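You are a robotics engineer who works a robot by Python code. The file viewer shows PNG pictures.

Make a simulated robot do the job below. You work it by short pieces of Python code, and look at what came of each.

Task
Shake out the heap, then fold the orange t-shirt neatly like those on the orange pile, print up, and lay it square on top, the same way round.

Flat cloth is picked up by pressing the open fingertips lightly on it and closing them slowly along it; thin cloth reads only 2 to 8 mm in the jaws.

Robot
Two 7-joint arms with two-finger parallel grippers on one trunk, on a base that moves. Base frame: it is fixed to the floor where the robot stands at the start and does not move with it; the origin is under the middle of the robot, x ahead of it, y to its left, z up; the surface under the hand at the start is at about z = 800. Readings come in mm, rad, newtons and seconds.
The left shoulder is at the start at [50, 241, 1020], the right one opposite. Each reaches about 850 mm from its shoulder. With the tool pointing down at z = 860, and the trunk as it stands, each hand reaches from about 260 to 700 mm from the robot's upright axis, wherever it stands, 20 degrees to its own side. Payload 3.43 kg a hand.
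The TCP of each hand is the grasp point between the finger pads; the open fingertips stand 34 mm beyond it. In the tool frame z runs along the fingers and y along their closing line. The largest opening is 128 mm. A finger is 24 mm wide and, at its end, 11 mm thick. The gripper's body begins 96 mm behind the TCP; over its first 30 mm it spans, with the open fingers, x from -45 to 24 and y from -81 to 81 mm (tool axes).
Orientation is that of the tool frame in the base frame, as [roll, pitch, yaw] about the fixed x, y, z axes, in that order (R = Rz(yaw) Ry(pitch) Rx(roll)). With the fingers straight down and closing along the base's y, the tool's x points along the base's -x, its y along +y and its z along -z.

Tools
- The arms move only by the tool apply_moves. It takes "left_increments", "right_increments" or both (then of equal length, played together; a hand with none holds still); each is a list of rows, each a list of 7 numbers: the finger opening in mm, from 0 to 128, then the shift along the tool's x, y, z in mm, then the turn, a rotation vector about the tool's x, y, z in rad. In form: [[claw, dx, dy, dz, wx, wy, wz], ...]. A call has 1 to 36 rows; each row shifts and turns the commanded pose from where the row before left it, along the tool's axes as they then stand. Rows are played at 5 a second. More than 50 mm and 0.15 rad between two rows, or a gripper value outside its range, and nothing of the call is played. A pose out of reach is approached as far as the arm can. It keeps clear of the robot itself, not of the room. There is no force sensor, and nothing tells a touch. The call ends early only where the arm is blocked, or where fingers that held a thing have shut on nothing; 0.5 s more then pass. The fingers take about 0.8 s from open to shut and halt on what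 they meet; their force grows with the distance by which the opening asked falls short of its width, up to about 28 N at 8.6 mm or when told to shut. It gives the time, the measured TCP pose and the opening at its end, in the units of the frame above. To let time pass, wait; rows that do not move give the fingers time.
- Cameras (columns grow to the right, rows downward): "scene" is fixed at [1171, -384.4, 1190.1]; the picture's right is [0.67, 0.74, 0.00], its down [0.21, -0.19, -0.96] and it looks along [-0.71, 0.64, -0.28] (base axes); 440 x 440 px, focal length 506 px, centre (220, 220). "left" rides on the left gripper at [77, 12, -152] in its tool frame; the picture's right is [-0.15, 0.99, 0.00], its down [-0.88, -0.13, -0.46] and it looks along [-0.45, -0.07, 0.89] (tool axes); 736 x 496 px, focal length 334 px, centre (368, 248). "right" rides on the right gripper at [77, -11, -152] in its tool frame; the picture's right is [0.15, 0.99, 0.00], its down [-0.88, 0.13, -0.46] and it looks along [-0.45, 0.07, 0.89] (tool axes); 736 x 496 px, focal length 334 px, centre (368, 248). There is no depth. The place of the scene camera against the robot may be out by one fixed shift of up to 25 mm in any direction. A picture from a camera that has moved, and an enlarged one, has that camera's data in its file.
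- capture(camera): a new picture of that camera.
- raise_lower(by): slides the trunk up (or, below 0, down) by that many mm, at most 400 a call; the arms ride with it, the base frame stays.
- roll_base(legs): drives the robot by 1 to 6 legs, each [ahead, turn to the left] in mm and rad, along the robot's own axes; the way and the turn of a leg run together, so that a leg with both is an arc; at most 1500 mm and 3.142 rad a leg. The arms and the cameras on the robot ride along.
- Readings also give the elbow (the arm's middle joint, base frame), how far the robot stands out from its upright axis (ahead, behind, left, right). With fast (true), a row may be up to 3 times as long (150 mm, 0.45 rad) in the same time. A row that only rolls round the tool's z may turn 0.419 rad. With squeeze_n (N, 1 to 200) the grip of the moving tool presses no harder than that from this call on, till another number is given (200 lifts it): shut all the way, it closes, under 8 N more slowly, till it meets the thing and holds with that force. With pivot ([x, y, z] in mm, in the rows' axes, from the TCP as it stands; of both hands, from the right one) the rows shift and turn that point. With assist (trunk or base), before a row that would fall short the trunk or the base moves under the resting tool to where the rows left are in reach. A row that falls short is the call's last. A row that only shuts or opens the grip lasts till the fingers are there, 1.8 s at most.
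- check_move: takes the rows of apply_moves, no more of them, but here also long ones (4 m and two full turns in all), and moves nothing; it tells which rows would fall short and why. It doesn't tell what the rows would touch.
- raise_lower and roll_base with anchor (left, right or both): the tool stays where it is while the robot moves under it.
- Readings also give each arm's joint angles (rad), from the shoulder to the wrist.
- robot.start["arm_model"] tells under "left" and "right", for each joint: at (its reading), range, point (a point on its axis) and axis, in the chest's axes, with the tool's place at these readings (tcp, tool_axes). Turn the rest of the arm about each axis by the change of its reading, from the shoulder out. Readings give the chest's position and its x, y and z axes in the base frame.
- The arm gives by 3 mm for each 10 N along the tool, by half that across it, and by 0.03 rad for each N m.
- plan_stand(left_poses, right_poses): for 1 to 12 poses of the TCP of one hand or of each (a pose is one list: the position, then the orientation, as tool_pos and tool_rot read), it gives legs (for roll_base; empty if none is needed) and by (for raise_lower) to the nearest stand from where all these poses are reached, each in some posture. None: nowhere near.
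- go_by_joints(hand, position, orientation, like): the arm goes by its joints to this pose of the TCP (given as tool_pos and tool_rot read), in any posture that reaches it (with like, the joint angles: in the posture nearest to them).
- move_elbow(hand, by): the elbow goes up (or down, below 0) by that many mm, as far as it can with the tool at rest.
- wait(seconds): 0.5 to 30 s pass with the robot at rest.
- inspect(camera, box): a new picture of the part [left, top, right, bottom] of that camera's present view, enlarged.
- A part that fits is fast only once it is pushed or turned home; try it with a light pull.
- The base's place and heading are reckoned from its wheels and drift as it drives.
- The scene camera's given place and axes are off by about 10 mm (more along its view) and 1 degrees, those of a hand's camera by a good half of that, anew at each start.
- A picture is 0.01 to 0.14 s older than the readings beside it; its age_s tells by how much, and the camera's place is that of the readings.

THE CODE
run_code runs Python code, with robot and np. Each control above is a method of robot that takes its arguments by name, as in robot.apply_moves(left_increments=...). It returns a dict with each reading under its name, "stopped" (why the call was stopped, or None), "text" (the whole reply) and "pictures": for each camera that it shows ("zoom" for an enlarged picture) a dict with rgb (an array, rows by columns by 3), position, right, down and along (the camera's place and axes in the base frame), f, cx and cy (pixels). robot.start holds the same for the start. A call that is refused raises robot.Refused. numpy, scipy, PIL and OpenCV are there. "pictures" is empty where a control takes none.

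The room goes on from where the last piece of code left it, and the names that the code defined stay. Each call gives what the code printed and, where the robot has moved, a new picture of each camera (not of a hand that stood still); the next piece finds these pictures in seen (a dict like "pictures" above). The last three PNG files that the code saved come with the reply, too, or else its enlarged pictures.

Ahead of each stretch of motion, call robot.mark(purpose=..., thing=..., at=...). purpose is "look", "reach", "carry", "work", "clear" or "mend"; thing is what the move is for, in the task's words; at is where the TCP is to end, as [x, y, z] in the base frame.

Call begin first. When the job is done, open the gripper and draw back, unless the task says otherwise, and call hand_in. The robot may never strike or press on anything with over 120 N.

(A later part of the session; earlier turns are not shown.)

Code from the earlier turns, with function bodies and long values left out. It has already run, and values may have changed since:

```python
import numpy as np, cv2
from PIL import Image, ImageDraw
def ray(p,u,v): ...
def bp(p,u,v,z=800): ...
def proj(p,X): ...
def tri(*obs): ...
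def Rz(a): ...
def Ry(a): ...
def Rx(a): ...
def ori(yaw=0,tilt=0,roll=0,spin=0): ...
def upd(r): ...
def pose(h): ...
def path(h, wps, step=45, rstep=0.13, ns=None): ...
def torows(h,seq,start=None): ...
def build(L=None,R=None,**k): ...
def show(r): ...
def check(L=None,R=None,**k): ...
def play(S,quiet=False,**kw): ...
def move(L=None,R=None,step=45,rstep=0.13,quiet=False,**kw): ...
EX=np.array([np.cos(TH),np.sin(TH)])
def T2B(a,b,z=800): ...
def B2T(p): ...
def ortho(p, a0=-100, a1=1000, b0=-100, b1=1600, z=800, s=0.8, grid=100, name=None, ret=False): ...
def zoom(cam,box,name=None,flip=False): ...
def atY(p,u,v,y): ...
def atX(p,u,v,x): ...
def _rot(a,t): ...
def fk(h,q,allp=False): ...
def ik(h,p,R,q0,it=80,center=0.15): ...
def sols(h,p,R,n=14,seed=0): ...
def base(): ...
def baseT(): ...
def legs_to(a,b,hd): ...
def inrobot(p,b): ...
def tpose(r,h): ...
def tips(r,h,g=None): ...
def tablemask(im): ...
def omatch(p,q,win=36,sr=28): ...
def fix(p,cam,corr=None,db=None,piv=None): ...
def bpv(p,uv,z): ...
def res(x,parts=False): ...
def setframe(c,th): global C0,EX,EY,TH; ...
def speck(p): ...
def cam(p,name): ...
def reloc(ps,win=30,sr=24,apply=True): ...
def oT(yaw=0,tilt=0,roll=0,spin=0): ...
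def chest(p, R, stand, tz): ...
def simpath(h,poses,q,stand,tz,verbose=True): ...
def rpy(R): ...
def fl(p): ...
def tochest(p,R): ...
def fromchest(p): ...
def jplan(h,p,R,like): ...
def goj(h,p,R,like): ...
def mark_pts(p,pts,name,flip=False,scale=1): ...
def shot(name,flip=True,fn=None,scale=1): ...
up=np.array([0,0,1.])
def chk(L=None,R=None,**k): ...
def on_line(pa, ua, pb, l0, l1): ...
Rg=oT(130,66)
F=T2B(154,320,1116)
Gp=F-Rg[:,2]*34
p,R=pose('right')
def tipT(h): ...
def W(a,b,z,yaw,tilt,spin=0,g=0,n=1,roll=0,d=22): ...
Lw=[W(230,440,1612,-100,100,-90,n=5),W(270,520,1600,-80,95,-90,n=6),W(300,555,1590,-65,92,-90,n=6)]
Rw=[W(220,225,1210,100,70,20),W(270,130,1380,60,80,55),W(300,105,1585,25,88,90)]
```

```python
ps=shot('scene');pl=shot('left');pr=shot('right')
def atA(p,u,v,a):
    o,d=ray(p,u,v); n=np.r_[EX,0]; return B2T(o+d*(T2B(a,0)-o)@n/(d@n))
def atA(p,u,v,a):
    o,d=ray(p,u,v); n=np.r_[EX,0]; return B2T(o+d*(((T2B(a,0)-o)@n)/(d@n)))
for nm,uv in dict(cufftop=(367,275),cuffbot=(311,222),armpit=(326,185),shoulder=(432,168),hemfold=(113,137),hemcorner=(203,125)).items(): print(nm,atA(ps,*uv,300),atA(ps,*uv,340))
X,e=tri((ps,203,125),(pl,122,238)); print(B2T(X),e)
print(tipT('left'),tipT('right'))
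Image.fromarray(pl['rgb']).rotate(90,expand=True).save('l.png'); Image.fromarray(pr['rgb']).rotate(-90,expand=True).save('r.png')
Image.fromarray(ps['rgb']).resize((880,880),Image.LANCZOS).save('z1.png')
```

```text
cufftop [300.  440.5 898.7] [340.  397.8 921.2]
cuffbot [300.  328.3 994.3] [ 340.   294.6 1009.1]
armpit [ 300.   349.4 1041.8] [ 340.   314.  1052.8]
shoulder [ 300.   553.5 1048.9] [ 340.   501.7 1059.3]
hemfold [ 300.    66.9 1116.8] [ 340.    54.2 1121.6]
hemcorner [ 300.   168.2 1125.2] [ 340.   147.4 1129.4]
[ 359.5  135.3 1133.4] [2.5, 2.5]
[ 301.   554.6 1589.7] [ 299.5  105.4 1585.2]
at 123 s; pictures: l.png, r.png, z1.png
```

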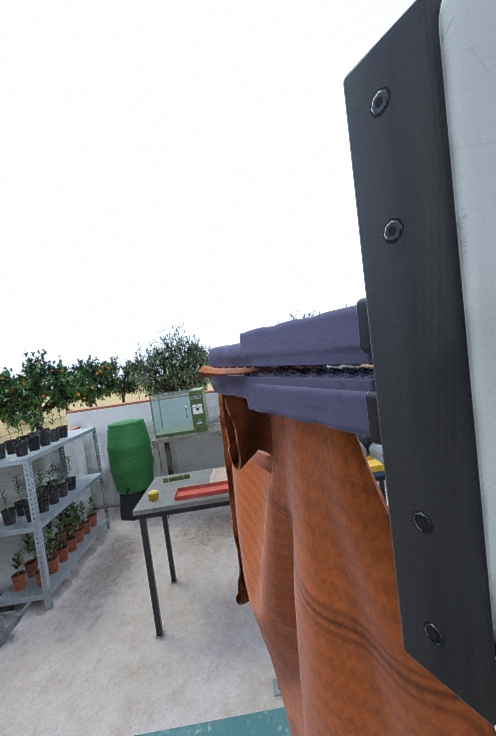

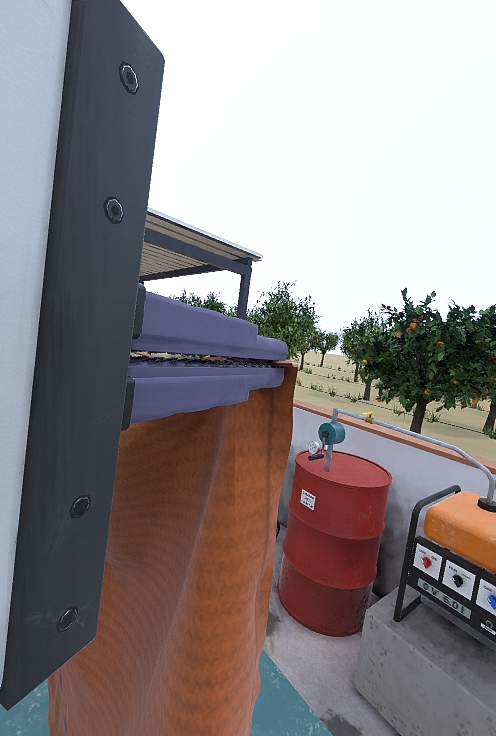

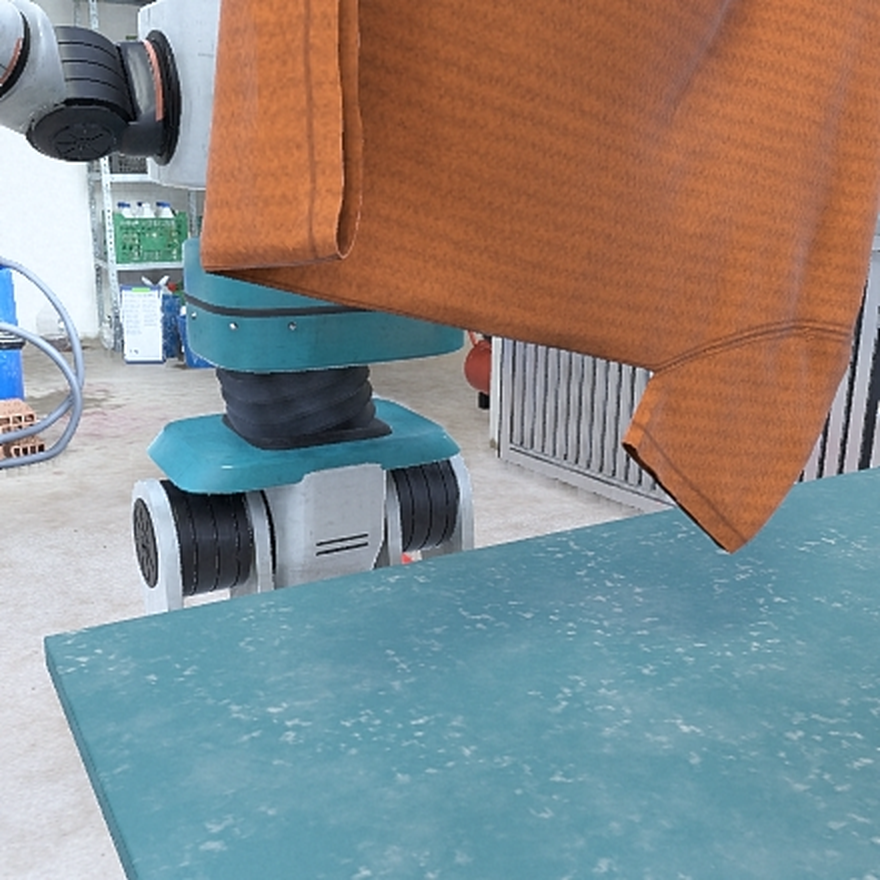

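```python
robot.mark(purpose='work',thing='the orange t-shirt: shake it out',at=fl(T2B(340,60,1520)))
r=move(L=[W(330,525,1590,-70,92,-90,n=4)],R=[W(340,60,1520,40,88,90)],quiet=True)
S={}
for h in ('left','right'):
    p0,R0=pose(h); ex=np.r_[EX,0]
    S[h]=[(p0+ex*da+up*dz,R0,0) for da,dz in [(45,20),(-35,-70),(45,20),(-35,-70),(45,20),(-35,-70),(20,0),(0,-20),(0,-20)]]
r=play(S,fast=True); r=upd(robot.wait(seconds=3))
pl=shot('left');pr=shot('right')
Image.fromarray(pl['rgb']).rotate(90,expand=True).save('l.png'); Image.fromarray(pr['rgb']).rotate(-90,expand=True).save('r.png')
```

```text
t 126.8 stopped None
  left [855.3, 318.7, 1600.2] [1.539, -0.002, 0.141] gap 2.9 q [2.218, 0.358, -0.56, 0.126, 1.95, -1.574, -2.424] elb [588.1, 504.0, 1409.0]
  right [770.4, -174.7, 1541.0] [-1.607, 0.0, -1.089] gap 2.8 q [1.946, 0.878, -0.922, 1.173, 1.878, -1.044, -1.833] elb [384.0, -279.0, 1307.0]
  base [249.3, 226.4, -0.208] trunk [-391.0, 10.0]
at 130 s; pictures: scene, right, left, l.png, r.png
```

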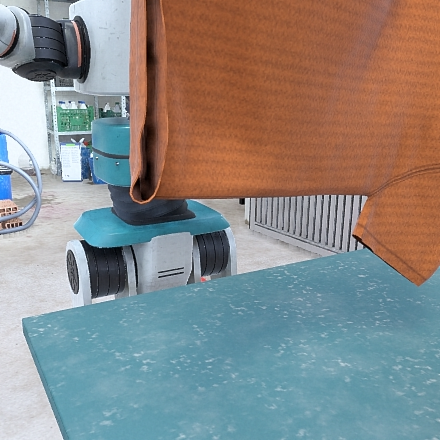

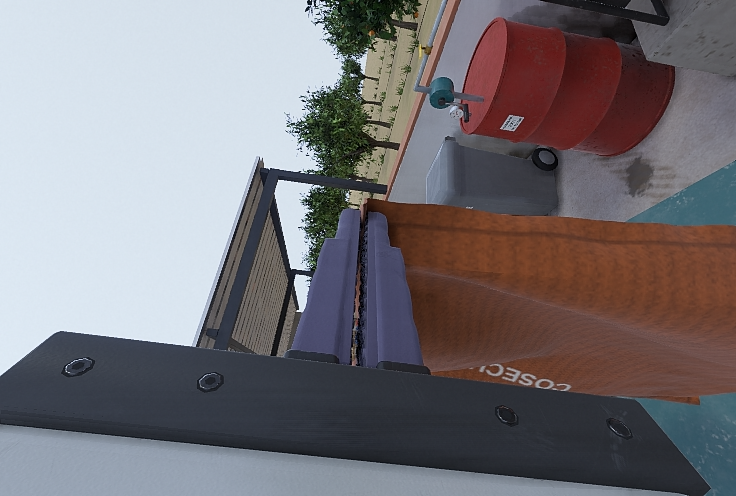

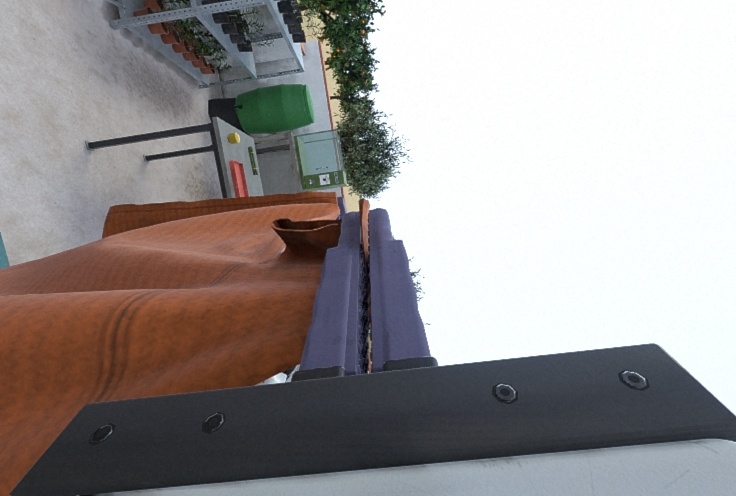

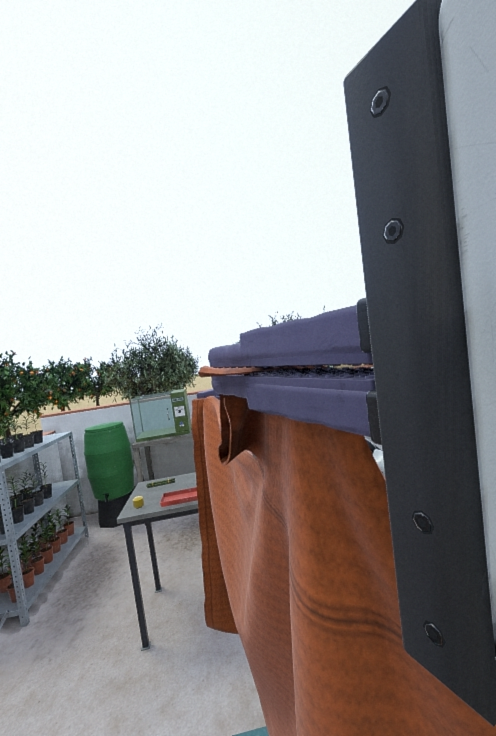

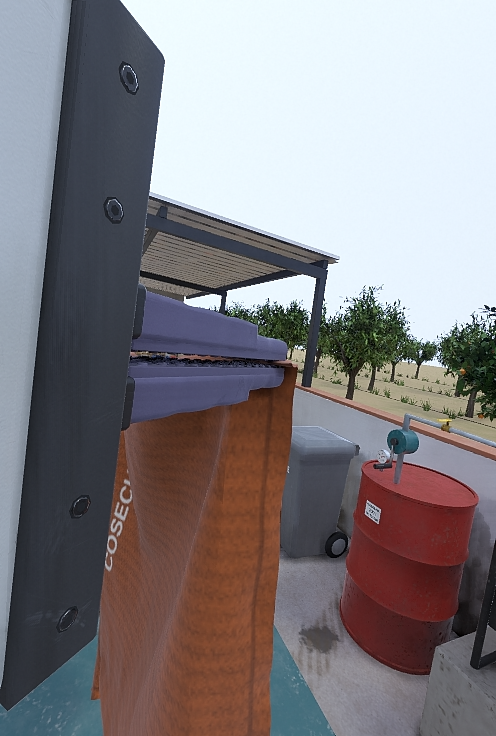

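```python
A_={'left':W(300,525,1570,-60,92,-90),'right':W(310,58,1500,0,75,90)}
S={}
for h in ('left','right'):
    seq,_=path(h,[A_[h]],ns=[4]); p0,R0=A_[h][:2]
    S[h]=seq+[(p0+ex*da+up*dz,R0,0) for da,dz in [(45,30),(-35,-50),(45,30),(-35,-50),(45,30),(-35,-50),(20,10),(0,0),(0,0)]]
t=robot.check_move(**{h+'_increments':torows(h,s) for h,s in S.items()})['text']; print(t)
if 'short' not in t:
    robot.mark(purpose='work',thing='the orange t-shirt: shake it out',at=fl(A_['right'][0]))
    r=play(S,fast=True); r=upd(robot.wait(seconds=3))
    pl=shot('left');pr=shot('right')
    Image.fromarray(pl['rgb']).rotate(90,expand=True).save('l.png')
```

```text
every row is in reach
t 137.2 stopped None
  left [799.1, 329.3, 1569.2] [1.539, -0.002, 0.304] gap 2.9 q [1.758, 0.682, -0.417, 1.232, 1.855, -1.299, -1.829] elb [621.0, 590.0, 1283.0]
  right [695.2, -145.9, 1505.6] [-1.827, 0.002, -1.784] gap 2.8 q [2.258, 0.904, -1.201, 1.752, 1.18, -1.501, -0.778] elb [348.0, -275.0, 1357.0]
  base [249.2, 226.4, -0.208] trunk [-391.0, 10.0]
at 141 s; pictures: scene, right, left, l.png
```

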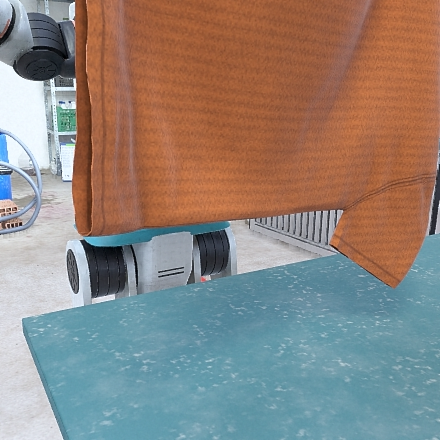

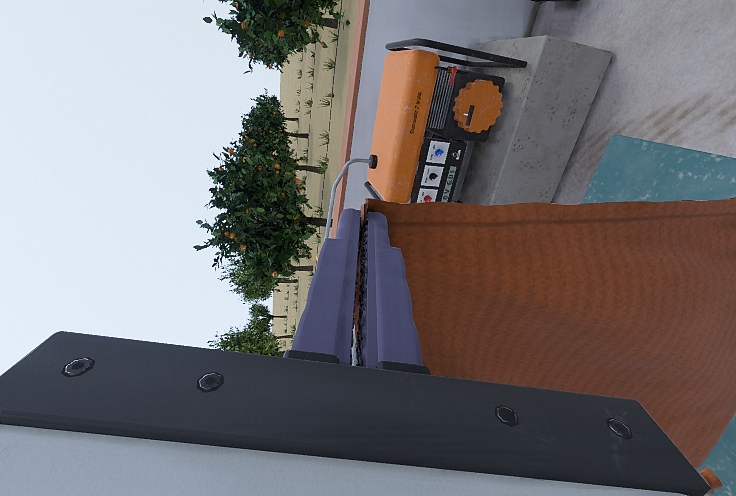

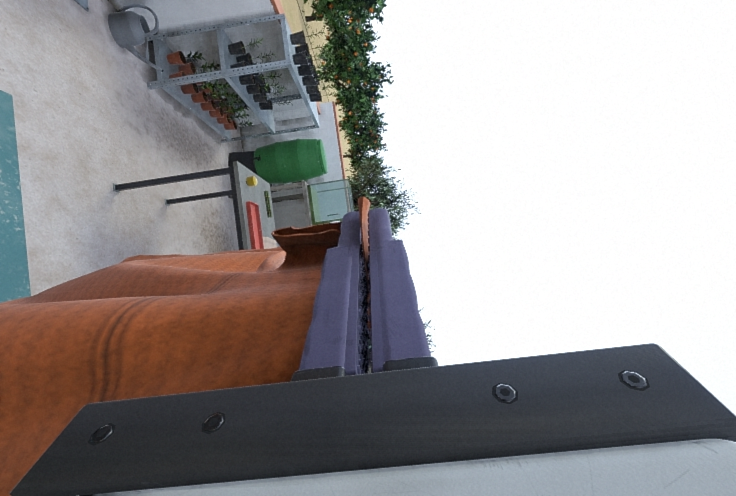

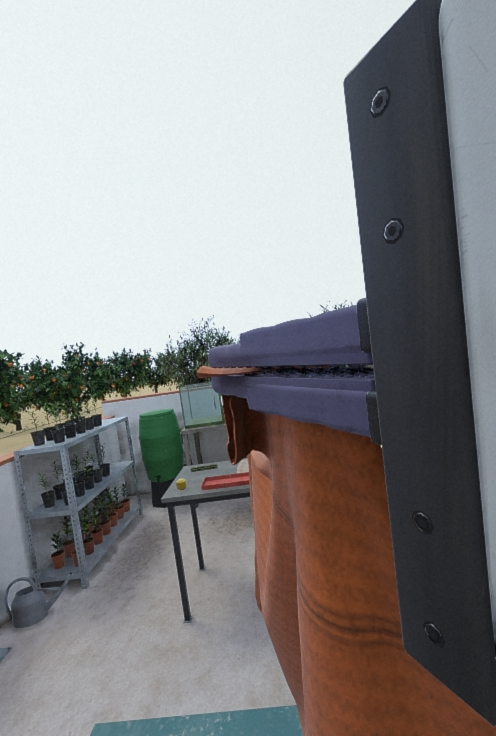

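```python
PLs=np.array([335,165.]);PRs=np.array([222,630.]);AC,BC=207,620
def lay(P,phi,s,th=0,D=(0,0)):
    n=np.array([np.cos(np.radians(phi)),np.sin(np.radians(phi))]); h=n@P-s; F=P-h*n+h*np.sin(np.radians(th))*n
    return AC-F[0]+D[0],BC-F[1]+D[1],803+h*np.cos(np.radians(th))+8
stages=[(6,-375,0,(25,22),(-18,97),(0,92)),(6,-335,0,(22,22),(-20,95),(0,90)),(6,-300,3,(20,22),(-25,92),(0,88)),(5,-137,7,(20,22),(-62,90),(0,75)),
        (20,44,9,(20,20),(-100,85),(10,70)),(22,130,12,(20,18),(-110,80),(20,65)),(10,210,25,(12,10),(-100,70),(40,50))]
LW=[];RW=[]
for phi,s,th,D,lo,ro in stages:
    l=lay(PLs,phi,s,th,D);rr=lay(PRs,phi,s,th,D); print(np.round(l),np.round(rr))
    LW.append(W(*l,*lo,-90));RW.append(W(*rr,*ro,90))
chk(L=LW,R=RW)
```

```text
[ 618.  553. 1536.] [ 668.   81. 1473.]
[ 576.  549. 1496.] [ 625.   77. 1433.]
[ 505.  541. 1461.] [ 558.   70. 1397.]
[ 316.  514. 1292.] [ 366.   44. 1221.]
[ 151.  569. 1134.] [ 306.  120. 1186.]
[  70.  545. 1048.] [ 234.  101. 1116.]
[-32. 480. 946.] [ 64.  12. 918.]
33 left hand would fall short: row 8 (row 8: the arm is stretched; short by 25.0 mm and 0.052 rad; another posture of the arm reaches the last pose; with assist the robot looks for a place from which the rows are in reach)
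right hand would fall short: row 8, 24, 25, 26, 27, 28, 29, 30, 31, 32, 33 (row 8: the arm is stretched; short by 32.0 mm and 0.035 rad; another posture of the arm reaches the last pose; with assist the robot looks for a place from which the rows are in reach)
at 142 s; pictures: scene
```

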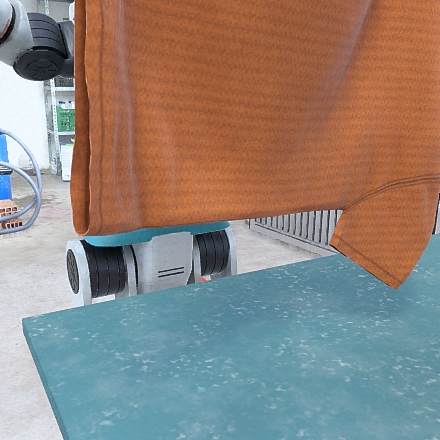

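```python
print(atA(cam(seen['scene'],'scene'),396,289,300))
LW=[W(578,548,1535,-18,97,-90,n=8),W(578,548,1520,-18,97,-90,n=2)]
RW=[W(610,78,1470,0,92,90),W(610,78,1456,0,92,90)]
L2=[W(530,545,1488,-22,94,-90,n=3),W(485,540,1450,-28,92,-90,n=2),W(350,518,1295,-58,90,-90,n=7)]
R2=[W(568,74,1424,0,90,90),W(530,68,1386,0,86,90),W(398,48,1226,0,70,90)]
if chk(L=LW+L2,R=RW+R2):
    robot.mark(purpose='work',thing='the orange t-shirt: lay it flat, print down',at=fl(L2[-1][0]))
    r=move(L=LW,R=RW); r=upd(robot.wait(seconds=1.5))
    if not r['stopped']:
        shot('scene',fn='s0.png',scale=2)
        r=move(L=L2,R=R2)
        pl=shot('left');pr=shot('right')
        Image.fromarray(pl['rgb']).rotate(90,expand=True).save('l.png'); Image.fromarray(pr['rgb']).rotate(-90,expand=True).save('r.png')
```

```text
[300.  506.2 863.1]
22 every row is in reach
t 144.5 stopped None
  left [1063.8, 282.5, 1517.3] [1.454, 0.0, 1.038] gap 2.9 q [1.789, 0.354, -0.75, 0.742, 1.098, -0.616, -1.674] elb [647.0, 488.0, 1298.0]
  right [991.8, -190.6, 1454.1] [-1.543, -0.002, -1.789] gap 2.8 q [1.902, 0.408, -1.375, 0.801, 0.721, -0.586, -0.827] elb [493.0, -176.0, 1318.0]
  base [249.2, 226.4, -0.208] trunk [-391.0, 10.0]
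t 149.7 stopped None
  left [846.9, 310.8, 1294.3] [1.567, -0.002, 0.346] gap 2.9 q [0.923, 0.944, -0.389, 1.702, 2.07, -0.838, -2.222] elb [558.0, 663.0, 1121.0]
  right [780.5, -174.5, 1232.3] [-1.916, 0.002, -1.787] gap 2.8 q [1.689, 1.117, -1.391, 2.058, 0.71, -1.112, -0.459] elb [337.0, -312.0, 1241.0]
  base [249.3, 226.4, -0.208] trunk [-391.0, 10.0]
at 150 s; pictures: scene, right, left, s0.png, l.png, r.png
```

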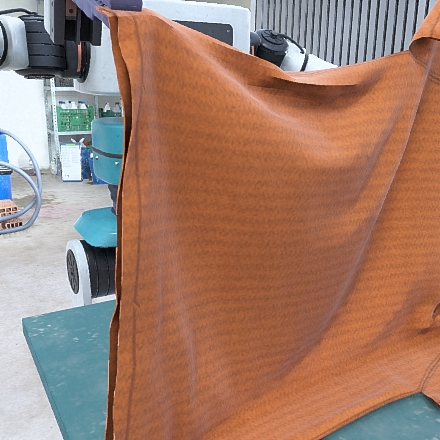

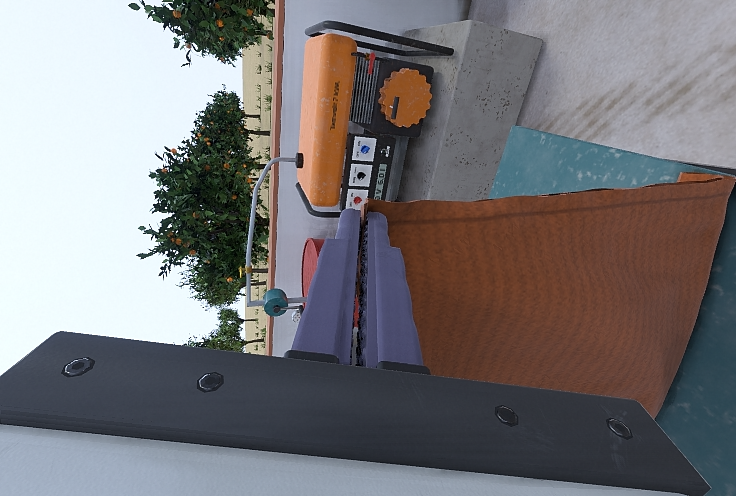

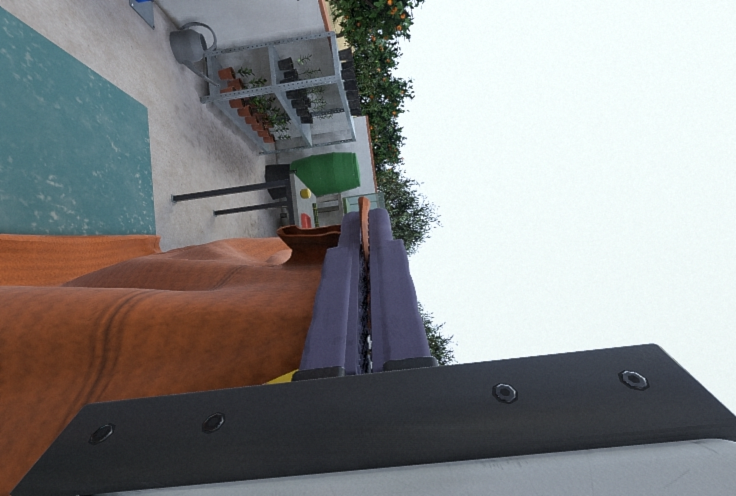

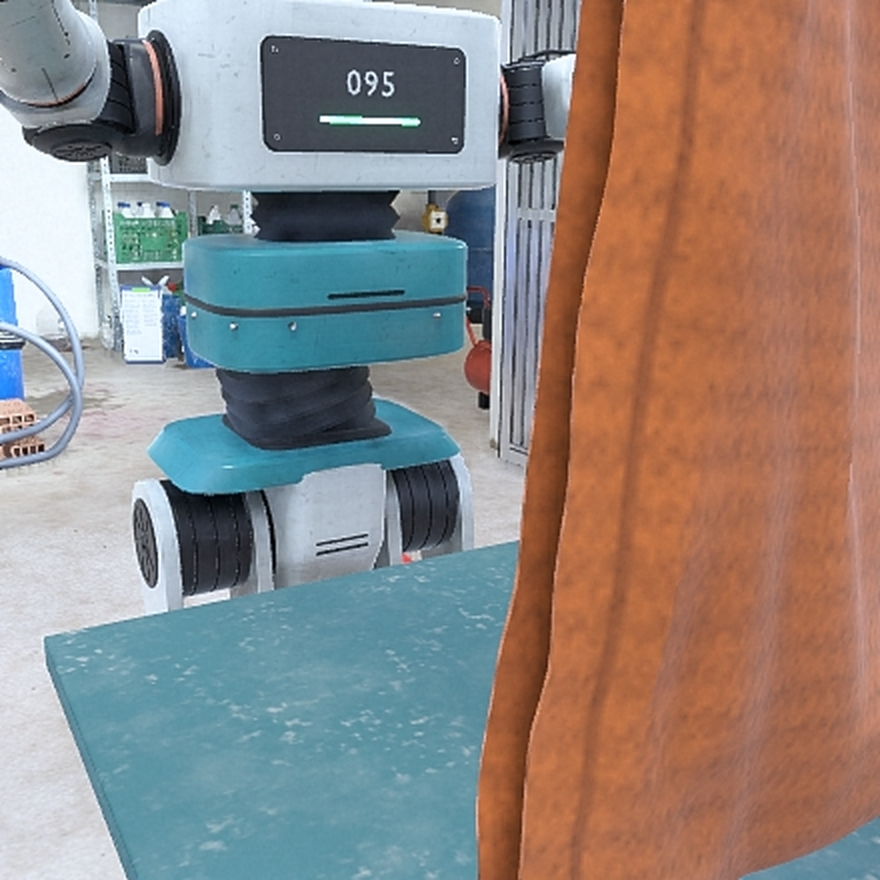

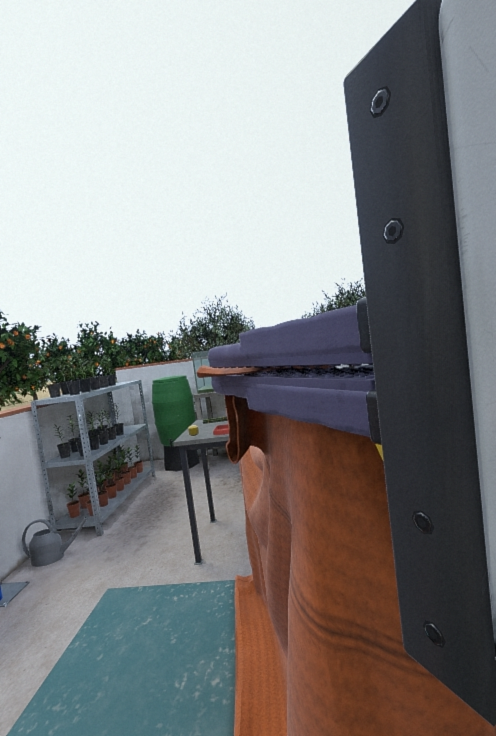

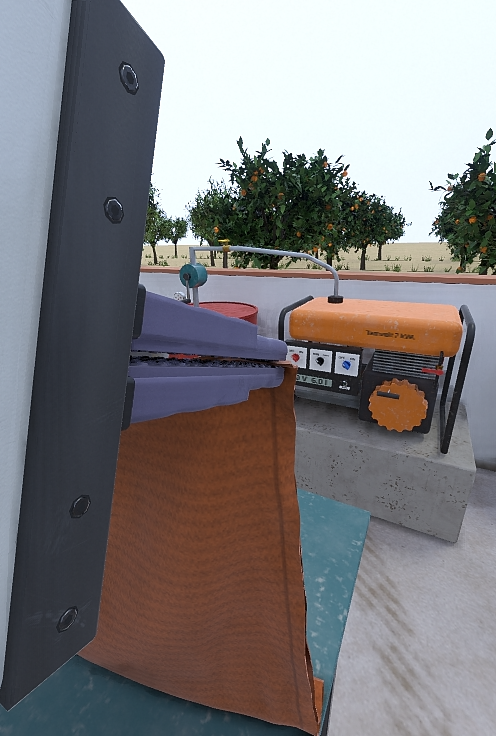

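```python
ps=cam(seen['scene'],'scene')
print('far seam',[B2T(bp(ps,*uv,803)) for uv in ((328,439),(419,392))],'hem',B2T(bp(pl,159,250,803)),B2T(bp(pl,159,236,803)),B2T(bp(pr,681,173,803)),B2T(bp(pr,735,178,803)))
robot.mark(purpose='work',thing='the orange t-shirt: lay it flat, print down',at=fl(T2B(70,520,1048)))
r=upd(robot.roll_base(legs=[[-110.,0.]])); print(baseT(),tipT('left'),tipT('right'))
LW=[W(165,540,1200,-92,85,-90,n=3),W(110,545,1110,-105,82,-90,n=3)]
RW=[W(275,70,1200,10,62,90),W(245,75,1160,15,58,90)]
if chk(L=LW,R=RW):
    r=move(L=LW,R=RW)
    pl=shot('left');pr=shot('right')
    Image.fromarray(pl['rgb']).rotate(90,expand=True).save('l.png'); Image.fromarray(pr['rgb']).rotate(-90,expand=True).save('r.png')
    zoom('scene',[260,200,440,380],'z1.png')
```

```text
far seam [array([455.4, 240.5, 803. ]), array([444., 397., 803.])] hem [447.1  -7.1 803. ] [479.3 -10.5 803. ] [482.5   6.3 803. ] [434.9  -1.6 803. ]
[-335.3  327.     0.3] [ 242.6  518.  1295. ] [ 291.3   48.6 1225.7]
8 every row is in reach
t 154.4 stopped None
  left [635.6, 386.9, 1113.0] [1.709, 0.003, -0.476] gap 2.9 q [0.798, 0.794, -0.419, 1.244, 2.382, -1.822, -2.89] elb [456.0, 653.0, 1077.0]
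  right [638.3, -120.3, 1172.0] [-2.131, 0.003, -1.525] gap 2.8 q [1.658, 1.237, -1.398, 2.107, 1.082, -0.972, -0.796] elb [197.0, -298.0, 1233.0]
  base [143.0, 250.9, -0.211] trunk [-391.0, 10.0]
at 155 s; pictures: scene, right, left, l.png, r.png, z1.png
```

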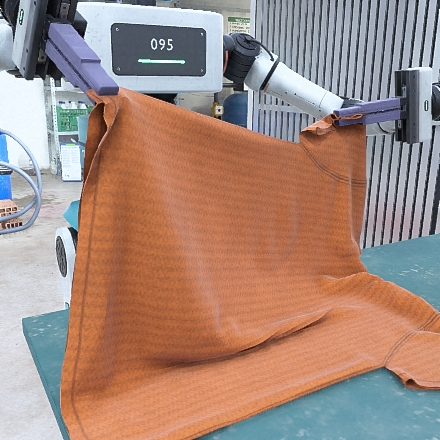

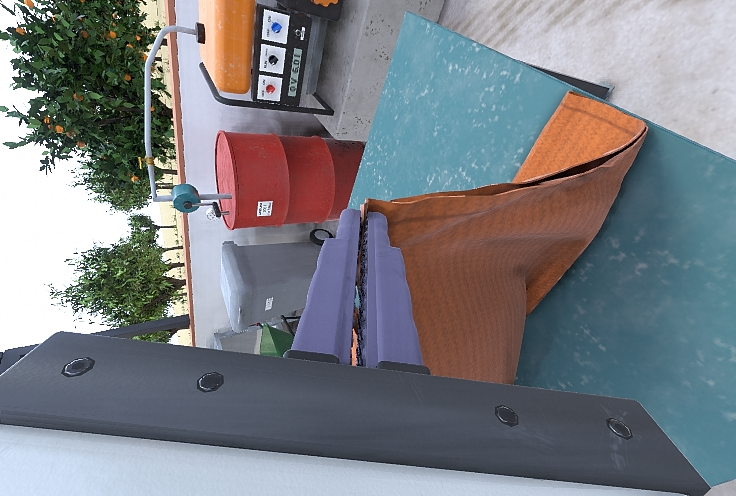

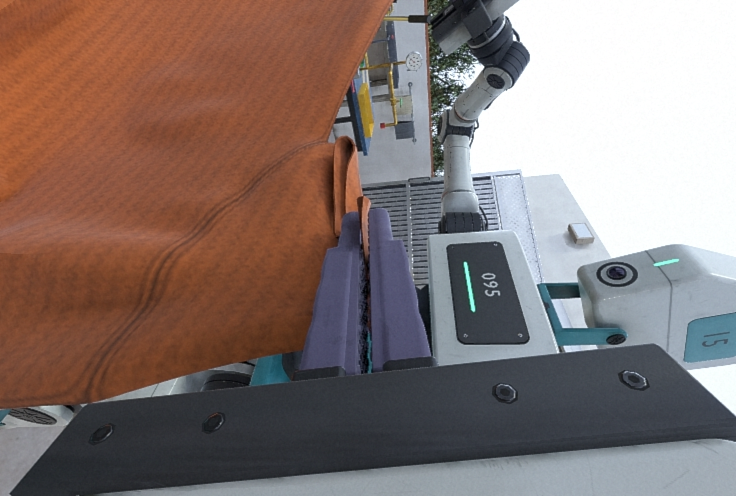

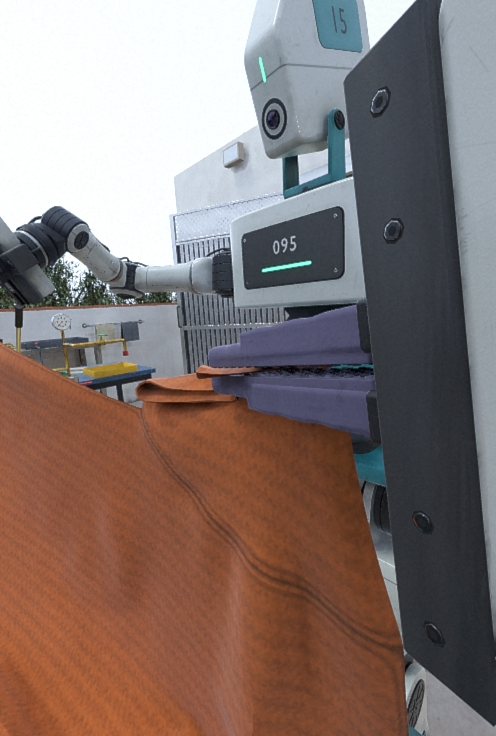

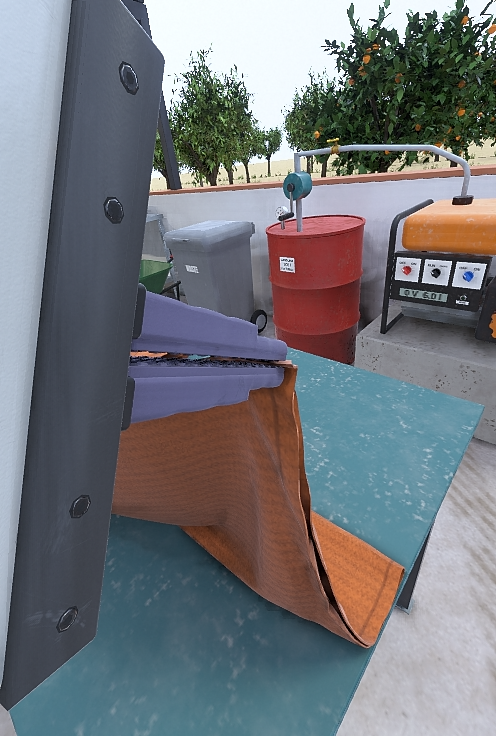

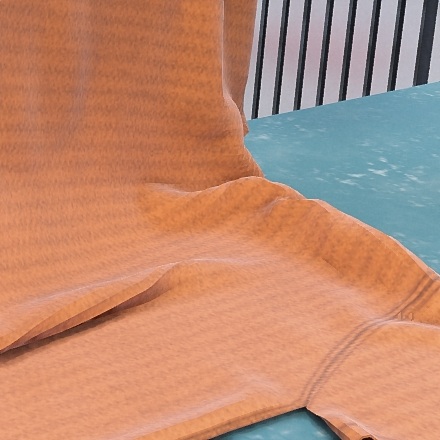

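```python
zs=cam(zoom('scene',[300,230,440,370]),'scene'); Image.fromarray(zs['rgb']).resize((880,880),Image.LANCZOS).save('z1.png')
ps=shot('scene')
ortho(ps,0,600,-60,760,z=808,s=1.3,grid=50,name='o1.png')
```

```text
at 155 s; pictures: z1.png, o1.png
```

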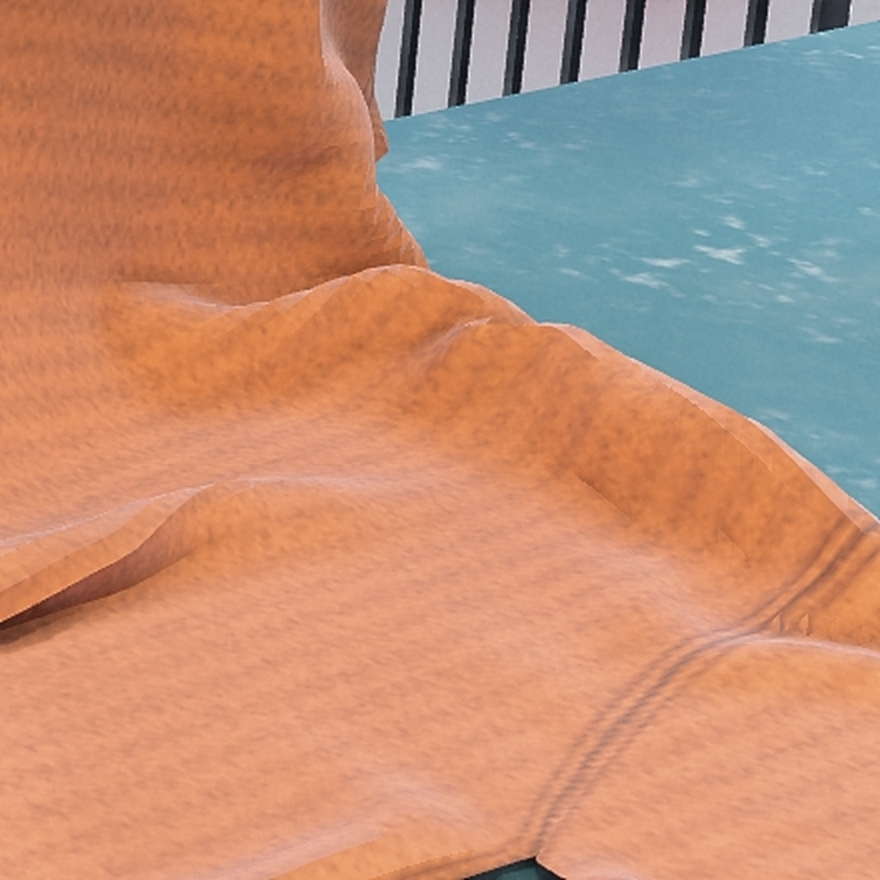

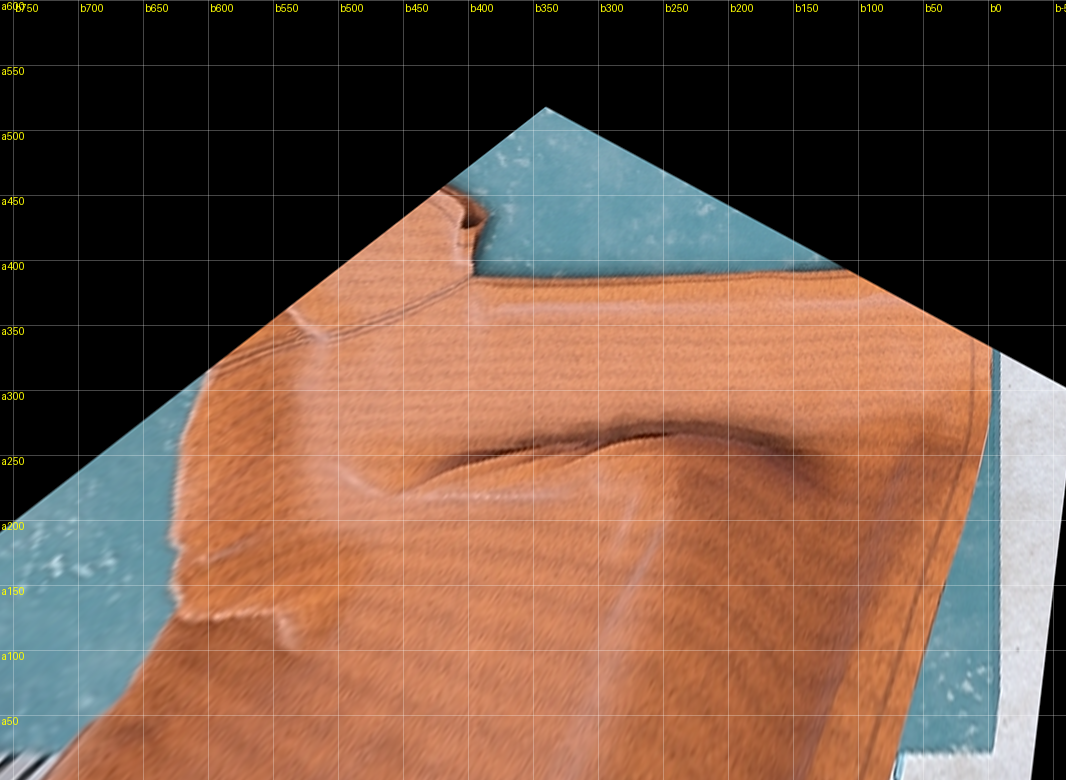

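```python
LW=[W(165,545,1300,-90,88,-90,n=5),W(150,540,1560,-80,92,-90,n=6)]
RW=[W(300,85,1350,5,68,90),W(289,85,1590,-10,76,90)]
if chk(L=LW,R=RW):
    robot.mark(purpose='mend',thing='the orange t-shirt: free its tucked collar',at=fl(LW[-1][0]))
    r=move(L=LW,R=RW); r=upd(robot.wait(seconds=3))
    pl=shot('left');pr=shot('right');ps=shot('scene',fn='s0.png',scale=2)
    Image.fromarray(pl['rgb']).rotate(90,expand=True).save('l.png')
```

```text
11 every row is in reach
t 157.8 stopped None
  left [663.8, 376.8, 1559.5] [1.538, -0.002, -0.044] gap 2.9 q [1.827, 0.677, -0.494, 0.946, 2.253, -1.525, -2.093] elb [511.0, 612.0, 1299.0]
  right [681.0, -110.0, 1595.5] [-1.812, -0.005, -1.962] gap 2.8 q [2.361, 0.44, -1.304, 1.079, 0.991, -1.468, -0.892] elb [312.0, -147.0, 1428.0]
  base [143.0, 250.9, -0.211] trunk [-391.0, 10.0]
at 161 s; pictures: scene, right, left, s0.png, l.png
```

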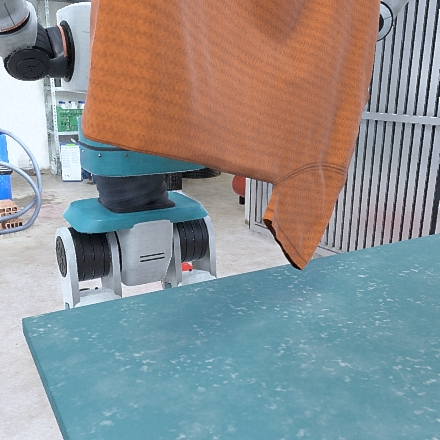

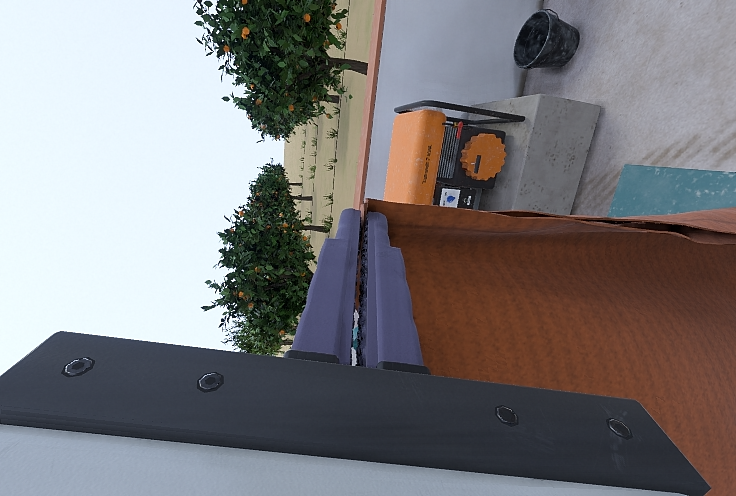

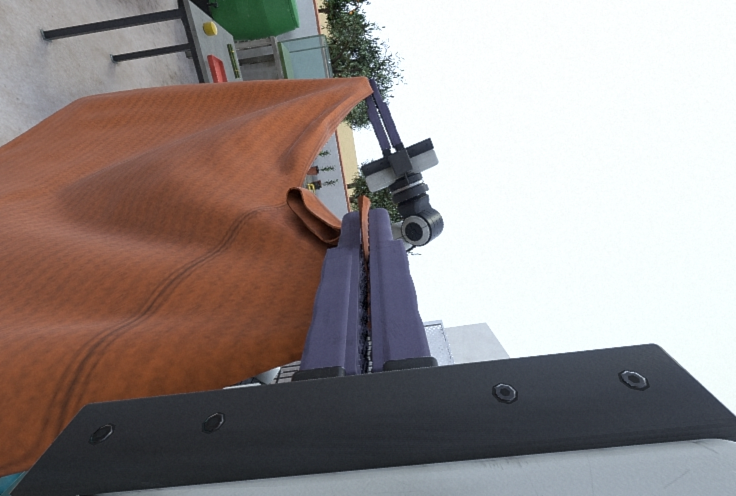

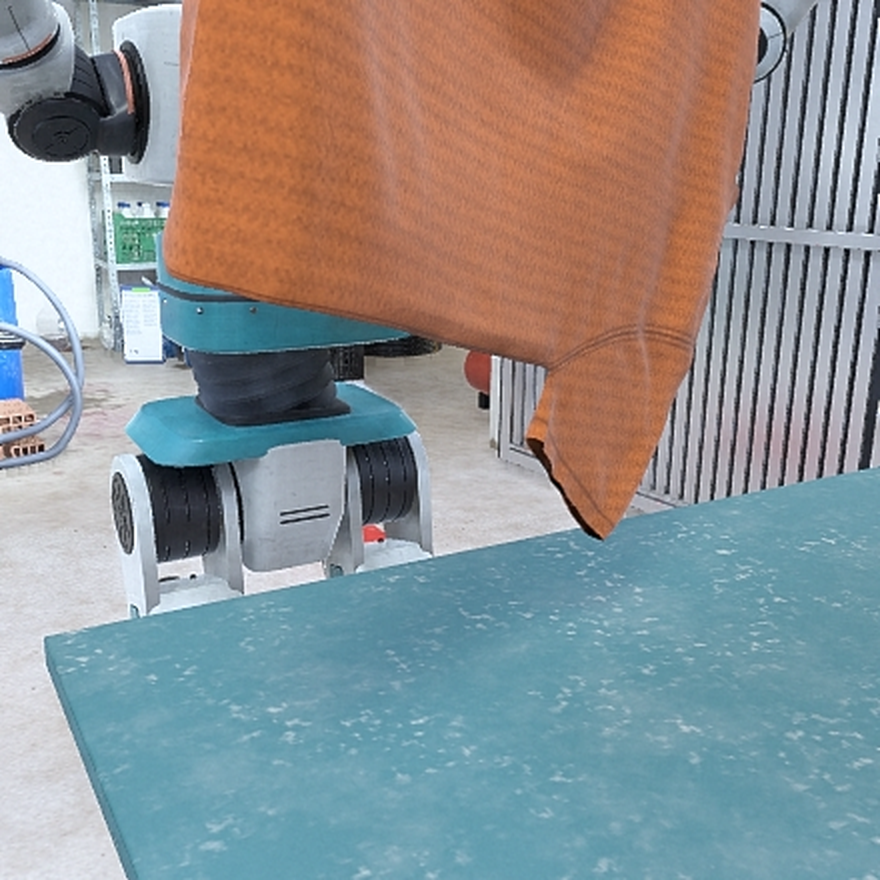

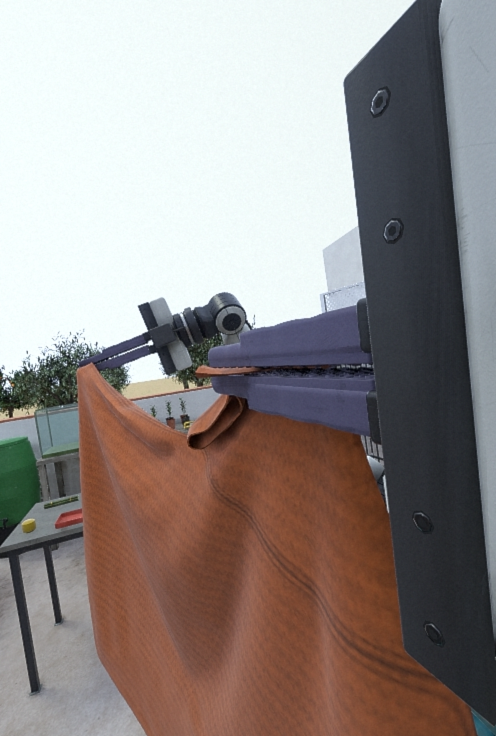

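```python
def at_dist(p,u,v,X,dist):
    o,d=ray(p,u,v); b=d@(X-o); c=np.sum((X-o)**2)-dist**2; s=b*b-c
    return [B2T(o+d*t).round() for t in ((b-np.sqrt(s),b+np.sqrt(s)) if s>0 else (b,))]
PLp=T2B(*tipT('left')); print(tipT('left'),tipT('right'))
for uv,dd in (((45,455),168),((85,360),150),((160,290),135),((285,207),145)): print(uv,at_dist(pl,*uv,PLp,dd))
X,e=tri((ps,84,137),(pl,78,98)); print('hem fold',B2T(X),e)
zoom('scene',[300,0,440,140],'z1.png'); zoom('left',[0,280,320,496],'z2.png')
```

```text
[ 149.7  539.9 1560. ] [ 288.2   86.  1589.8]
(45, 455) [array([ 181.,  704., 1539.]), array([  98.,  615., 1419.])]
(85, 360) [array([ 177.,  683., 1524.]), array([ 121.,  584., 1419.])]
(160, 290) [array([ 180.,  667., 1526.]), array([ 131.,  528., 1427.])]
(285, 207) [array([ 193.,  678., 1554.]), array([ 155.,  415., 1487.])]
hem fold [ 343.7   47.3 1099.6] [30.4, 30.4]
at 161 s; pictures: z1.png, z2.png
```

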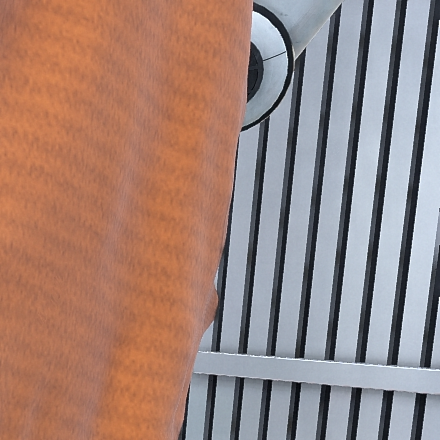

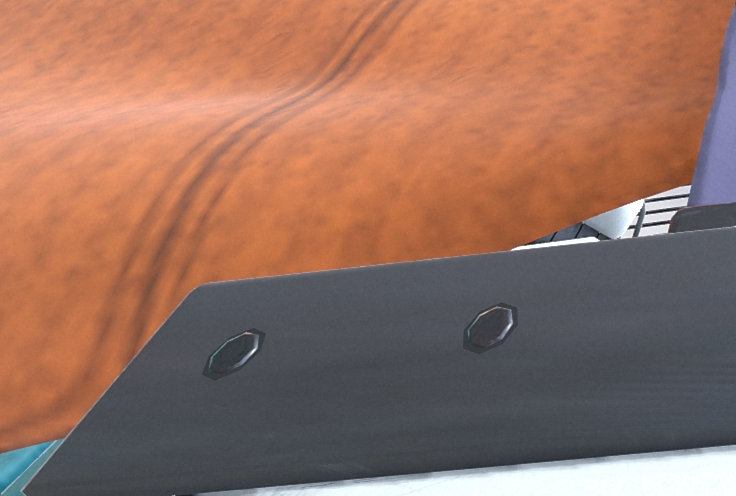

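```python
LW=[W(140,545,1575,-92,95,-90,n=4)]
RW=[W(290,85,1500,28,78,90)]
if chk(L=LW,R=RW):
    robot.mark(purpose='mend',thing='the orange t-shirt: lay it flat again',at=fl(T2B(350,450,1575)))
    r=move(L=LW,R=RW)
    lg=legs_to(-172,365,-15); print(lg)
    r=upd(robot.roll_base(legs=lg)); show(r); r=upd(robot.wait(seconds=3)); print(baseT(),tipT('left'),tipT('right'))
    pl=shot('left');pr=shot('right');ps=shot('scene',fn='s0.png',scale=2)
    Image.fromarray(pl['rgb']).rotate(90,expand=True).save('l.png')
```

```text
6 every row is in reach
t 163.2 stopped None
  left [659.4, 382.4, 1572.7] [1.484, 0.0, -0.246] gap 2.9 q [1.934, 0.546, -0.461, 0.607, 2.323, -1.733, -2.211] elb [515.0, 577.0, 1332.0]
  right [681.8, -126.1, 1503.9] [-1.782, 0.003, -1.299] gap 2.8 q [1.983, 0.846, -1.004, 1.349, 1.532, -1.124, -1.449] elb [286.0, -250.0, 1316.0]
  base [143.0, 250.9, -0.211] trunk [-391.0, 10.0]
[[0.0, 0.22352244157592788], [168.12849460523847, 0.0], [0.0, -0.4900971623022542]]
t 167.0 stopped None
  left [839.6, 248.5, 1572.4] [1.478, 0.002, -0.51] gap 2.9 q [1.927, 0.55, -0.452, 0.62, 2.323, -1.728, -2.206] elb [751.0, 473.0, 1330.0]
  right [729.7, -248.8, 1504.1] [-1.779, 0.0, -1.562] gap 2.8 q [1.977, 0.848, -1.0, 1.354, 1.527, -1.121, -1.445] elb [314.0, -267.0, 1315.0]
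  base [309.1, 253.5, -0.472] trunk [-390.0, 11.0]
[-174.1  365.1  -14.7] [ 338.9  451.4 1574.5] [ 364.9  -32.  1499.3]
at 170 s; pictures: scene, right, left, s0.png, l.png
```

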